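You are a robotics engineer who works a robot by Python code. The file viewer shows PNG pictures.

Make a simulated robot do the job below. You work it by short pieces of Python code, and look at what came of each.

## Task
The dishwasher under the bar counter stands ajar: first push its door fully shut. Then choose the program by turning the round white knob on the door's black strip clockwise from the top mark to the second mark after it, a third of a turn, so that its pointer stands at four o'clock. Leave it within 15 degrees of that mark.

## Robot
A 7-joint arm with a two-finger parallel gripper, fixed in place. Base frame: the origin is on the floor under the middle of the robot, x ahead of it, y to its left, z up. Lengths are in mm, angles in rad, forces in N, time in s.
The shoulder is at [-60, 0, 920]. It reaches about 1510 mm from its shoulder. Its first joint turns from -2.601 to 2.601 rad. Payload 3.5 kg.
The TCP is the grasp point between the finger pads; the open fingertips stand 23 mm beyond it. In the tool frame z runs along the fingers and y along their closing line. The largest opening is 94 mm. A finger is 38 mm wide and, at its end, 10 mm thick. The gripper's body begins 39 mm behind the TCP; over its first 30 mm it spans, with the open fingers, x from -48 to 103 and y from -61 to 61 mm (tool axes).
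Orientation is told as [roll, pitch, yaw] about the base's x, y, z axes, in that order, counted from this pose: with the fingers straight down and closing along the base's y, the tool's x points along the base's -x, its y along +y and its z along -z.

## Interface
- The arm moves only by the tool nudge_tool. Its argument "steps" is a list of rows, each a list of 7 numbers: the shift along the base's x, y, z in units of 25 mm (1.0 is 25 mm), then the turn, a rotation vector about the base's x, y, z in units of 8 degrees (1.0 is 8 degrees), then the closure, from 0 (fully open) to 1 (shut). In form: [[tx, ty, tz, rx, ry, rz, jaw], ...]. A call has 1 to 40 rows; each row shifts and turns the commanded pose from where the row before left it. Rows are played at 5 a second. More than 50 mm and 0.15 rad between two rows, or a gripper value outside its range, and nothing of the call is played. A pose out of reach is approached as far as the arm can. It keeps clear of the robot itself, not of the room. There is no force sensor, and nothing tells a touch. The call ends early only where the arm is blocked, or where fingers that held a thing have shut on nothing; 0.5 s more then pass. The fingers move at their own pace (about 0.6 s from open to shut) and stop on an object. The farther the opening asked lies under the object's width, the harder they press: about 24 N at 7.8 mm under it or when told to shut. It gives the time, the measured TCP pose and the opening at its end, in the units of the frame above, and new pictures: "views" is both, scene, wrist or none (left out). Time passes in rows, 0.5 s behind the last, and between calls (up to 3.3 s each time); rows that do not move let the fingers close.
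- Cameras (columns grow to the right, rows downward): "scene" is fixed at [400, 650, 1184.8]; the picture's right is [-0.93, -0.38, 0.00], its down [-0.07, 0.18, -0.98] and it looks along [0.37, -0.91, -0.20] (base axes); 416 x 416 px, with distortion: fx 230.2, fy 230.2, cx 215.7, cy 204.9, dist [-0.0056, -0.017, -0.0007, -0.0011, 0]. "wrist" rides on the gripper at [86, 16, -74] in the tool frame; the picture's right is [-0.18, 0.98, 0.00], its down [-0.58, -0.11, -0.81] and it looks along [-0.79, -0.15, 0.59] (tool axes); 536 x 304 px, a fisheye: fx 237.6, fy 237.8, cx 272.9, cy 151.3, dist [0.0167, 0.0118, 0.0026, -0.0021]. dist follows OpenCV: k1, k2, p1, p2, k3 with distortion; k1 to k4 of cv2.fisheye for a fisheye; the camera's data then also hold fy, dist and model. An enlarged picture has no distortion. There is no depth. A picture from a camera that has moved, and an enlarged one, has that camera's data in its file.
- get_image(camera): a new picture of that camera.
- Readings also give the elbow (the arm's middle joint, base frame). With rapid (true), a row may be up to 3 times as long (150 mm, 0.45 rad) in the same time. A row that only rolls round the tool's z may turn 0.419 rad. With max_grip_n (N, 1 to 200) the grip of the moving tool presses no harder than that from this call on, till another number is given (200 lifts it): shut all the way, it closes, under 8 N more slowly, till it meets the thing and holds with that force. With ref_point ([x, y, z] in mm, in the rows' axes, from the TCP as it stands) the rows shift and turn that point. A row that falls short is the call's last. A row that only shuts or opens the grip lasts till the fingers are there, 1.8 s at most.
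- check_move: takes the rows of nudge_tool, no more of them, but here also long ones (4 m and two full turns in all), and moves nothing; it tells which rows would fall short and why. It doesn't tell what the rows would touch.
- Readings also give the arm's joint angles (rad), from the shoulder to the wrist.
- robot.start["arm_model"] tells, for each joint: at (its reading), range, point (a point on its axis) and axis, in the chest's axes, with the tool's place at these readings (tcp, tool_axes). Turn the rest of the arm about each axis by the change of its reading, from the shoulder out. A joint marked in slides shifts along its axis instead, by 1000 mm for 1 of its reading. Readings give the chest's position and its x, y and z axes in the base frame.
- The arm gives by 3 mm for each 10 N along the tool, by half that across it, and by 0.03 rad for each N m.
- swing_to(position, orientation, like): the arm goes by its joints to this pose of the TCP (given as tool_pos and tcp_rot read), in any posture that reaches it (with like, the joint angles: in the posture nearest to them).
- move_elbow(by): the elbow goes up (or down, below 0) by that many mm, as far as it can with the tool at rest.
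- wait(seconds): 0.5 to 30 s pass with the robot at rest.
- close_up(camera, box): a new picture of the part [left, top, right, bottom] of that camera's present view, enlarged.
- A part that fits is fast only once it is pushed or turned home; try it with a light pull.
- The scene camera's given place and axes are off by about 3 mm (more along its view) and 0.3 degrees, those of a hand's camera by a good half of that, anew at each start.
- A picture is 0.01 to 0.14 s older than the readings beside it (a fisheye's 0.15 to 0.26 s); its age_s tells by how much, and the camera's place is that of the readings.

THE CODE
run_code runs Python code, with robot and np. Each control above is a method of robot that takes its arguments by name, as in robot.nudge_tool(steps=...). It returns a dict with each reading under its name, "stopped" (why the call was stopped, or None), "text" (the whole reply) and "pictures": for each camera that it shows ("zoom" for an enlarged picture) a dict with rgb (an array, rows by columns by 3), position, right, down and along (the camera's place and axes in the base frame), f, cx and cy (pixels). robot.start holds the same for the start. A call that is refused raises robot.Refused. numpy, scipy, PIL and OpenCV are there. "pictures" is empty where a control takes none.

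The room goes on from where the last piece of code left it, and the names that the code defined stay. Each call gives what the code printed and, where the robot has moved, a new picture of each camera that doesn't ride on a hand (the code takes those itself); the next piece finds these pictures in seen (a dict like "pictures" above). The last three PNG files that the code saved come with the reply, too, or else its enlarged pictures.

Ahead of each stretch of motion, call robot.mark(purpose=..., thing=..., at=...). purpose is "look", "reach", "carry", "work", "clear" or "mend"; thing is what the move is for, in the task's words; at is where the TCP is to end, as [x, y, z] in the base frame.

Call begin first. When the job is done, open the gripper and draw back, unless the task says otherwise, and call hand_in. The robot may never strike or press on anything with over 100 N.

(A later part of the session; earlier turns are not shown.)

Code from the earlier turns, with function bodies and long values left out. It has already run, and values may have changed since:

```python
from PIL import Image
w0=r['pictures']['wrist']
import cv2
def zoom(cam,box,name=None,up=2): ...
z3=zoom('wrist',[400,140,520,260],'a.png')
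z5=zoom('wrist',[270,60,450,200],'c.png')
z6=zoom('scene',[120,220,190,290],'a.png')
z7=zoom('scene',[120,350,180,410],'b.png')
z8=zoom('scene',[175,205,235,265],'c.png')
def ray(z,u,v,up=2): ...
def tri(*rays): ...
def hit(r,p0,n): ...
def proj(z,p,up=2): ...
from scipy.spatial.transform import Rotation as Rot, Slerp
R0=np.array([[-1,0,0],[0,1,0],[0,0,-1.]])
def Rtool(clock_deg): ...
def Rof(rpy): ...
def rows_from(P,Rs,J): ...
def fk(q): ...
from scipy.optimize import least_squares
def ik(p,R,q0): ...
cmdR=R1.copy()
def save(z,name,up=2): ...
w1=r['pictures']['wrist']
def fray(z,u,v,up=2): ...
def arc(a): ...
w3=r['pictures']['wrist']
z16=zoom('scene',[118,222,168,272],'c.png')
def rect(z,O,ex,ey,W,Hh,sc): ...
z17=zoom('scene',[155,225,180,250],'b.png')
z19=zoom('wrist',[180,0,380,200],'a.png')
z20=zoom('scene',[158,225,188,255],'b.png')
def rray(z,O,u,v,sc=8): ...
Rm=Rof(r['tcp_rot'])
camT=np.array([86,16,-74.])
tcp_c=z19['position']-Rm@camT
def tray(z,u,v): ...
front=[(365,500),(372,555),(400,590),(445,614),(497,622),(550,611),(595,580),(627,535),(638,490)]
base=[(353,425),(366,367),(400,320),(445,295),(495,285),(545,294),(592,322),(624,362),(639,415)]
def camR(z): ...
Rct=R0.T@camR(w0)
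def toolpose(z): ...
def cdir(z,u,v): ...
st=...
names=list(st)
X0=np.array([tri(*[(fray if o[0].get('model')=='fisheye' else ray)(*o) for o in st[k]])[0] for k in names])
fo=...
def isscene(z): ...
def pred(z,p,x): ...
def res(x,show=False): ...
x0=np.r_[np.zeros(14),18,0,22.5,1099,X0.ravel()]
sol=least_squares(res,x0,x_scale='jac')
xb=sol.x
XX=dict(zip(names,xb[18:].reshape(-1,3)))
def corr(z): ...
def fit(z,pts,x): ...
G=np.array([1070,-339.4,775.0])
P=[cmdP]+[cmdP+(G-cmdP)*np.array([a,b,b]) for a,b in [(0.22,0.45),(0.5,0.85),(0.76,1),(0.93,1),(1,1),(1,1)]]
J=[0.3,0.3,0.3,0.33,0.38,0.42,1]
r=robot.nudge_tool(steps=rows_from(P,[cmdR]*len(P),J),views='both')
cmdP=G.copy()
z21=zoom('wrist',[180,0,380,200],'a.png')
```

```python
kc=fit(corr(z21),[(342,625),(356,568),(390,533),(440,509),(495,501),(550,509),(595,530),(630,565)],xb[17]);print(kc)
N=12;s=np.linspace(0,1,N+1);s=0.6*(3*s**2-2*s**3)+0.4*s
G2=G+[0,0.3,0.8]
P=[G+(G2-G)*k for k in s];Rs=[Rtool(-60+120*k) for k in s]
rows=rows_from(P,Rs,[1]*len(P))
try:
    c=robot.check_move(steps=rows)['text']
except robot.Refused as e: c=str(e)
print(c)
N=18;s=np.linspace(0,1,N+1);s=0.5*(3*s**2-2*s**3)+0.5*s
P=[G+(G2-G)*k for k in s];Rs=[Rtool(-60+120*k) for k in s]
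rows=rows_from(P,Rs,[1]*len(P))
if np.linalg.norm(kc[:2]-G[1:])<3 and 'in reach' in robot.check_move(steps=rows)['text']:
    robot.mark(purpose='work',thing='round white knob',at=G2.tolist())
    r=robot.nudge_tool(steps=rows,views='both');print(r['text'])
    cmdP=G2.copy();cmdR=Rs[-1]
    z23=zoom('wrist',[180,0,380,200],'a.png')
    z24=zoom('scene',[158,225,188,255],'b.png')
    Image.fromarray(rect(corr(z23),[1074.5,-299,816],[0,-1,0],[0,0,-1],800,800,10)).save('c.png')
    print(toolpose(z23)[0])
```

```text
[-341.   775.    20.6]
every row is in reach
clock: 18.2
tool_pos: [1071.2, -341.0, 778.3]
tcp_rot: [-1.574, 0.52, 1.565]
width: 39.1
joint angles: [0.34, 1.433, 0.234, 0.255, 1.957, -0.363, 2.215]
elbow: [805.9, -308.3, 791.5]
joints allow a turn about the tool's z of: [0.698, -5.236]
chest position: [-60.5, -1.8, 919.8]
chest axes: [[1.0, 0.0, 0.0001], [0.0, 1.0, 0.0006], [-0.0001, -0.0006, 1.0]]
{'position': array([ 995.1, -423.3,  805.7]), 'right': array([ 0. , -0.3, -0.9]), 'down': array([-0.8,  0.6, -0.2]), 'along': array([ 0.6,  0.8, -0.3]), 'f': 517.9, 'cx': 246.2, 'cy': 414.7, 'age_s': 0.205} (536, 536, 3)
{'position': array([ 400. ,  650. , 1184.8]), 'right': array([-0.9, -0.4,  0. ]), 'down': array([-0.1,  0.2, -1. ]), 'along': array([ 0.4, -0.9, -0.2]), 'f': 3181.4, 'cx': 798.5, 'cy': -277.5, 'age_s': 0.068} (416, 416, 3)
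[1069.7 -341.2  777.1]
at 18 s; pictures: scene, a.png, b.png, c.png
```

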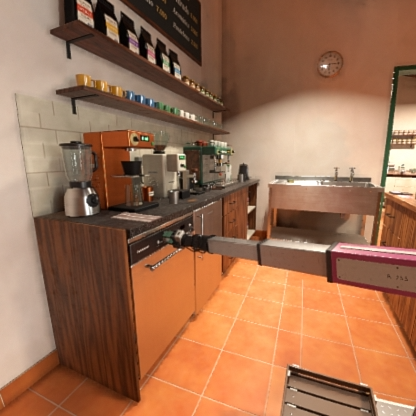

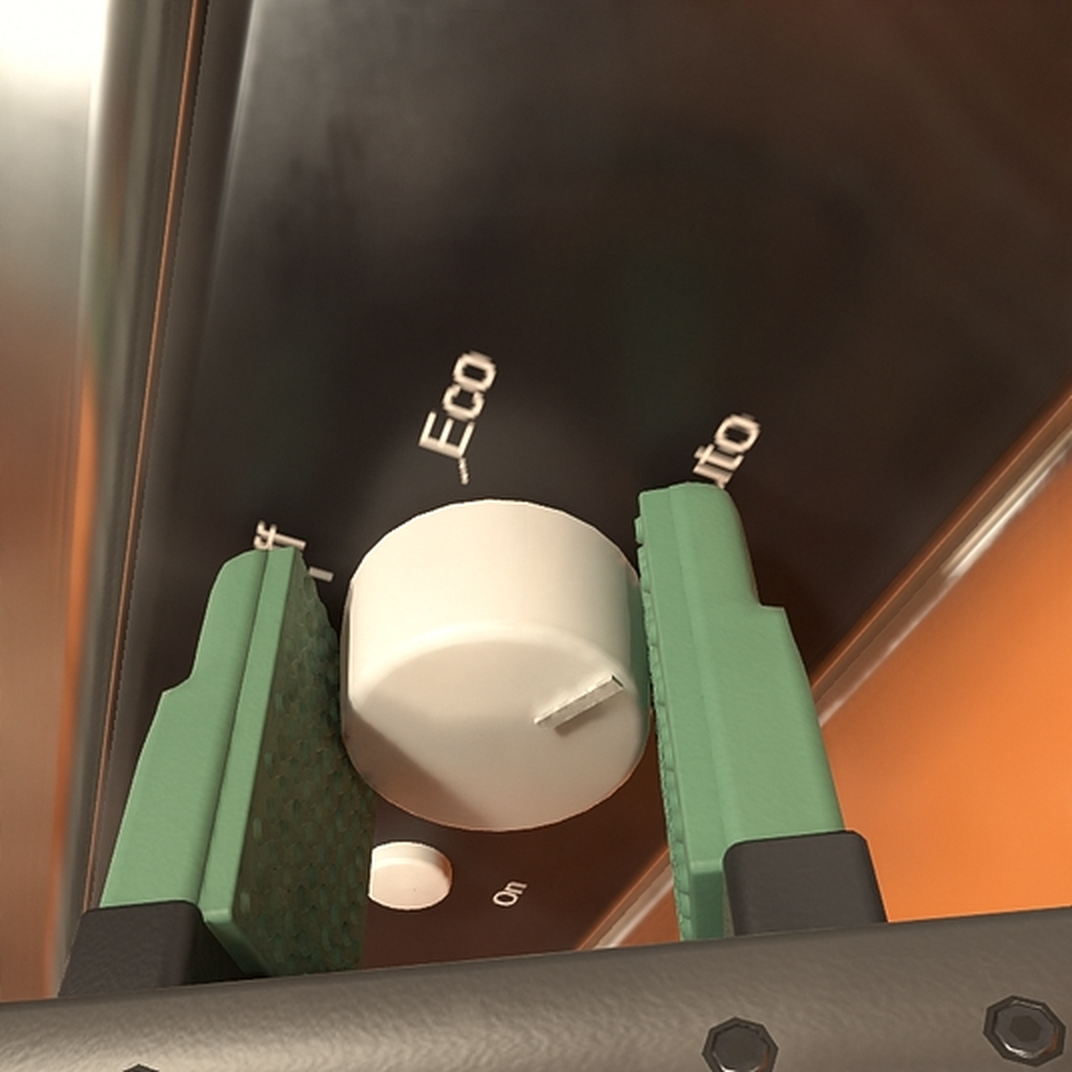

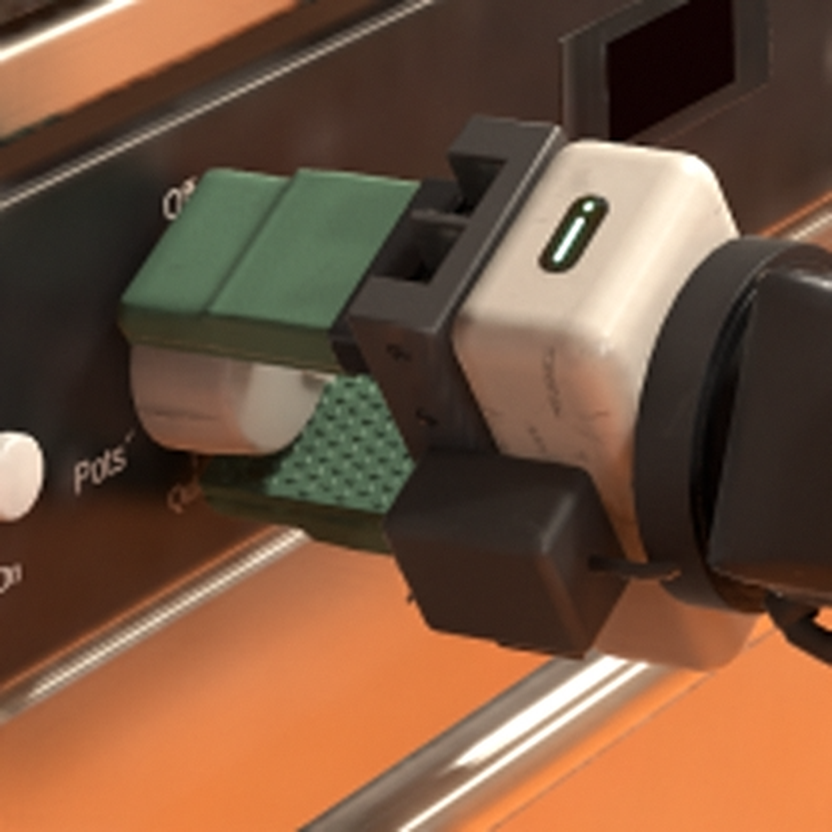

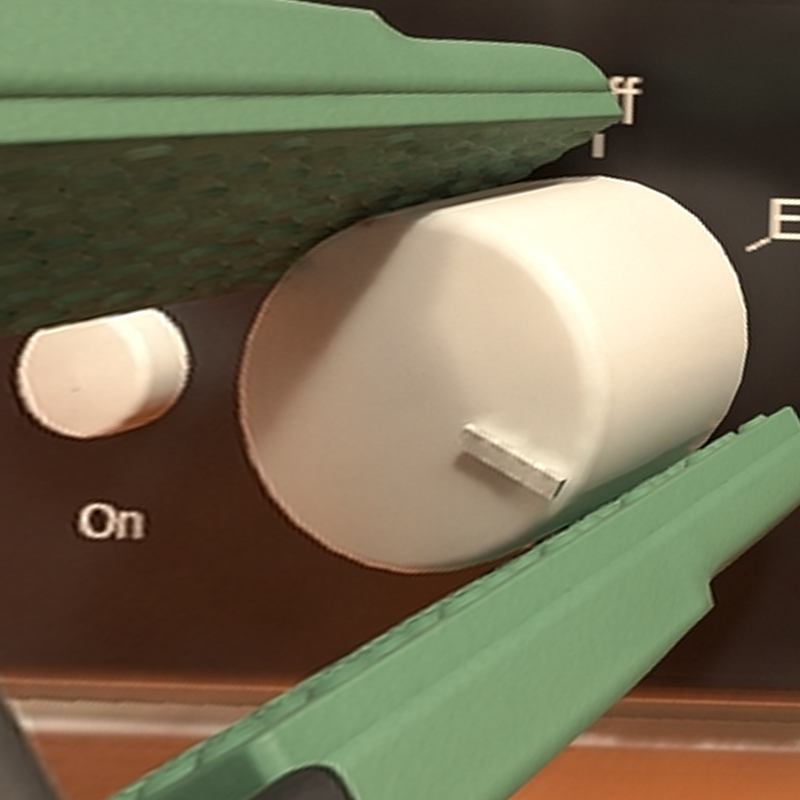

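```python
dx=[0,0,6,18,36,60,84,104,116,120];J=[1,0.35,0.35,0.35,0.2,0,0,0,0,0]
P=[cmdP-[d,0,0] for d in dx]
robot.mark(purpose='clear',thing='round white knob',at=P[-1].tolist())
r=robot.nudge_tool(steps=rows_from(P,[cmdR]*len(P),J),views='both');print(r['text'])
cmdP=P[-1]
z25=zoom('scene',[155,225,180,250],'a.png')
Image.fromarray(rect(corr(z25),[1074.5,-299,816],[0,-1,0],[0,0,-1],800,800,10)).save('b.png')
z26=zoom('scene',[118,222,168,272],'c.png')
g=lambda z:cv2.cvtColor(z['rgb'][170:400,90:300],cv2.COLOR_RGB2GRAY).astype('f4')
print('door shift vs pressed (px)',cv2.phaseCorrelate(g(z16),g(z26)))
```

```text
clock: 20.5
tool_pos: [953.0, -338.9, 779.1]
tcp_rot: [-1.575, 0.527, 1.574]
width: 94.0
joint angles: [0.384, 1.417, 0.178, 0.199, 1.936, -0.415, 2.22]
elbow: [689.1, -301.9, 798.7]
joints allow a turn about the tool's z of: [0.698, -5.236]
chest position: [-60.5, -1.6, 919.8]
chest axes: [[1.0, 0.0, 0.0002], [0.0, 1.0, 0.0004], [-0.0002, -0.0004, 1.0]]
{'position': array([ 400. ,  650. , 1184.8]), 'right': array([-0.9, -0.4,  0. ]), 'down': array([-0.1,  0.2, -1. ]), 'along': array([ 0.4, -0.9, -0.2]), 'f': 3230.4, 'cx': 884.4, 'cy': -249.7, 'age_s': 0.096} (416, 416, 3)
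{'position': array([ 400. ,  650. , 1184.8]), 'right': array([-0.9, -0.4,  0. ]), 'down': array([-0.1,  0.2, -1. ]), 'along': array([ 0.4, -0.9, -0.2]), 'f': 1908.9, 'cx': 811.5, 'cy': -142.3, 'age_s': 0.096} (416, 416, 3)
door shift vs pressed (px) ((0.058535405240647265, 0.038355466597195687), 0.9813880596631839)
at 21 s; pictures: scene, a.png, b.png, c.png
```

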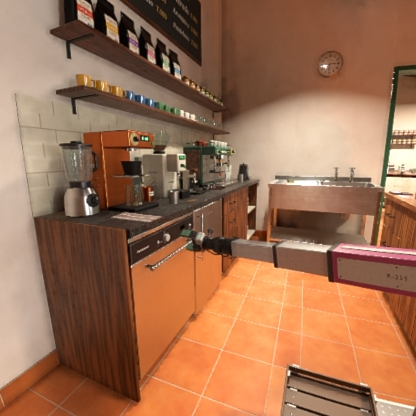

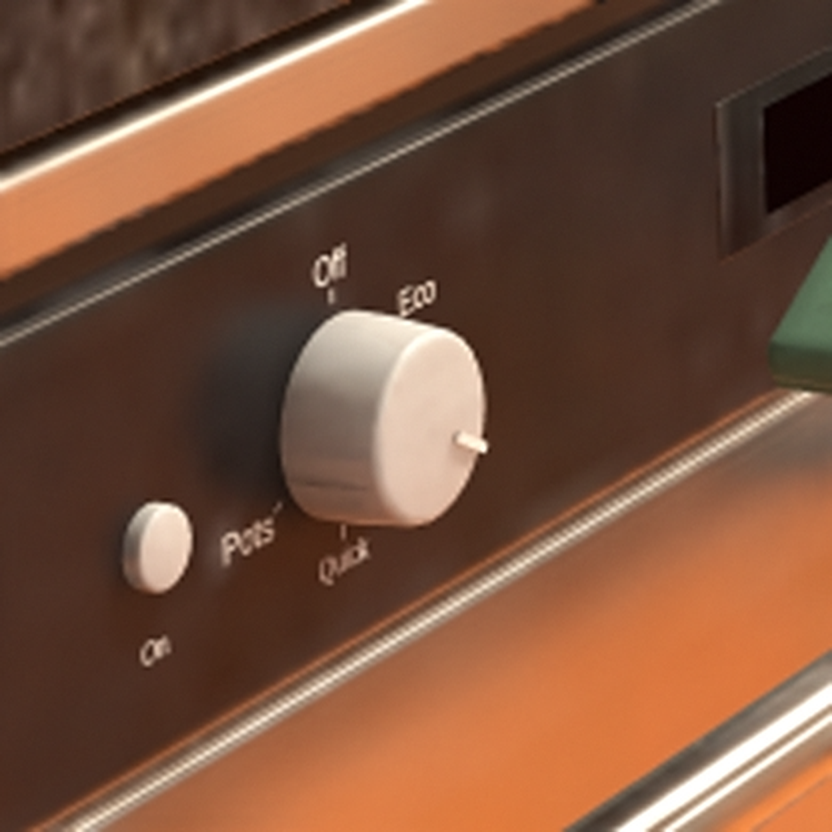

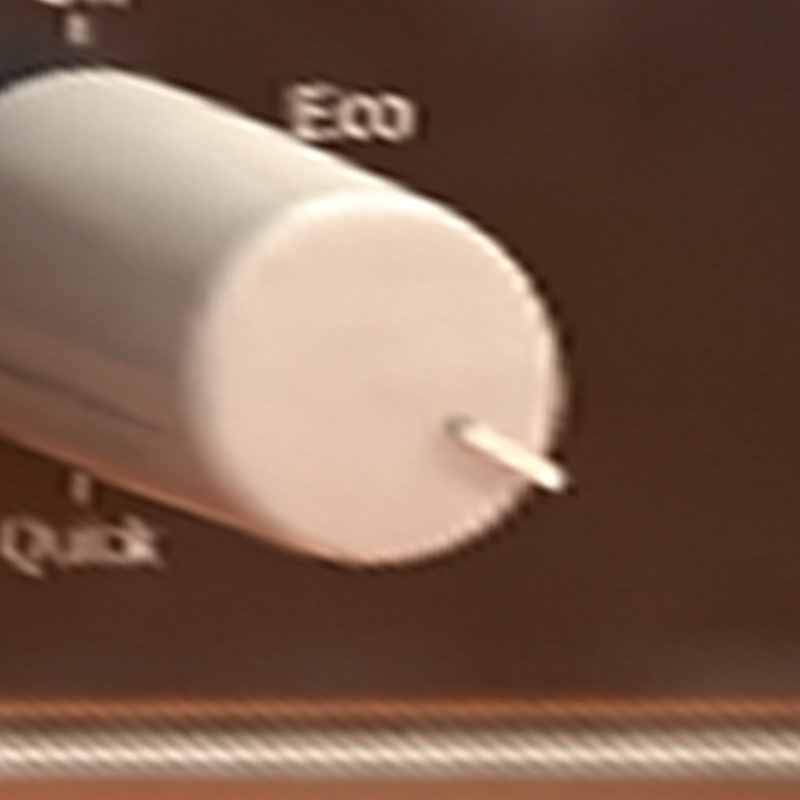

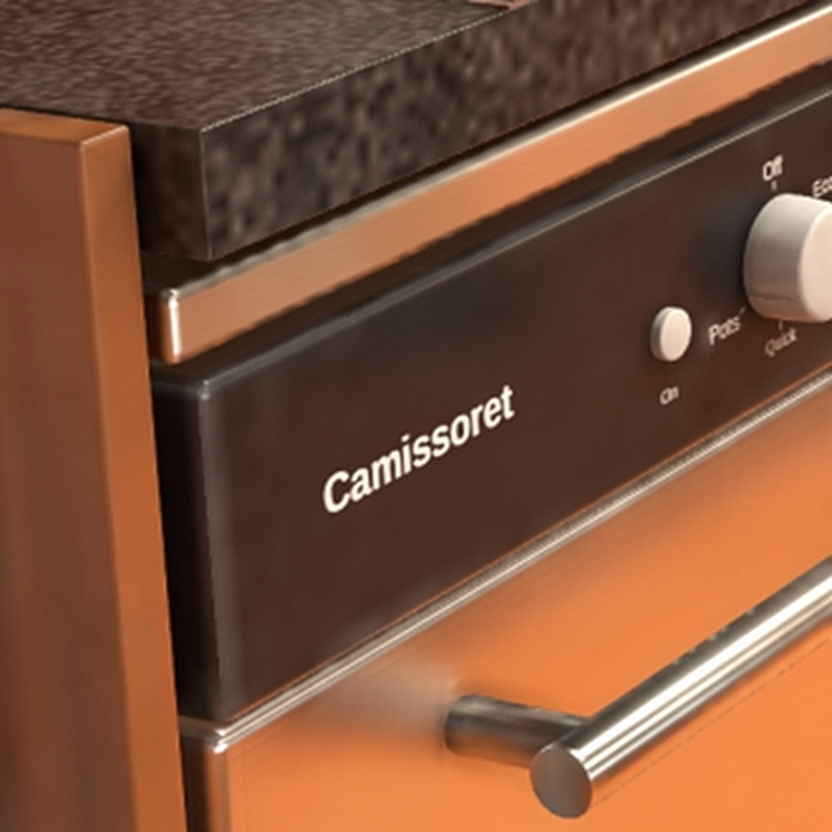

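Request:
hand_in()

```text
Handed in.
```

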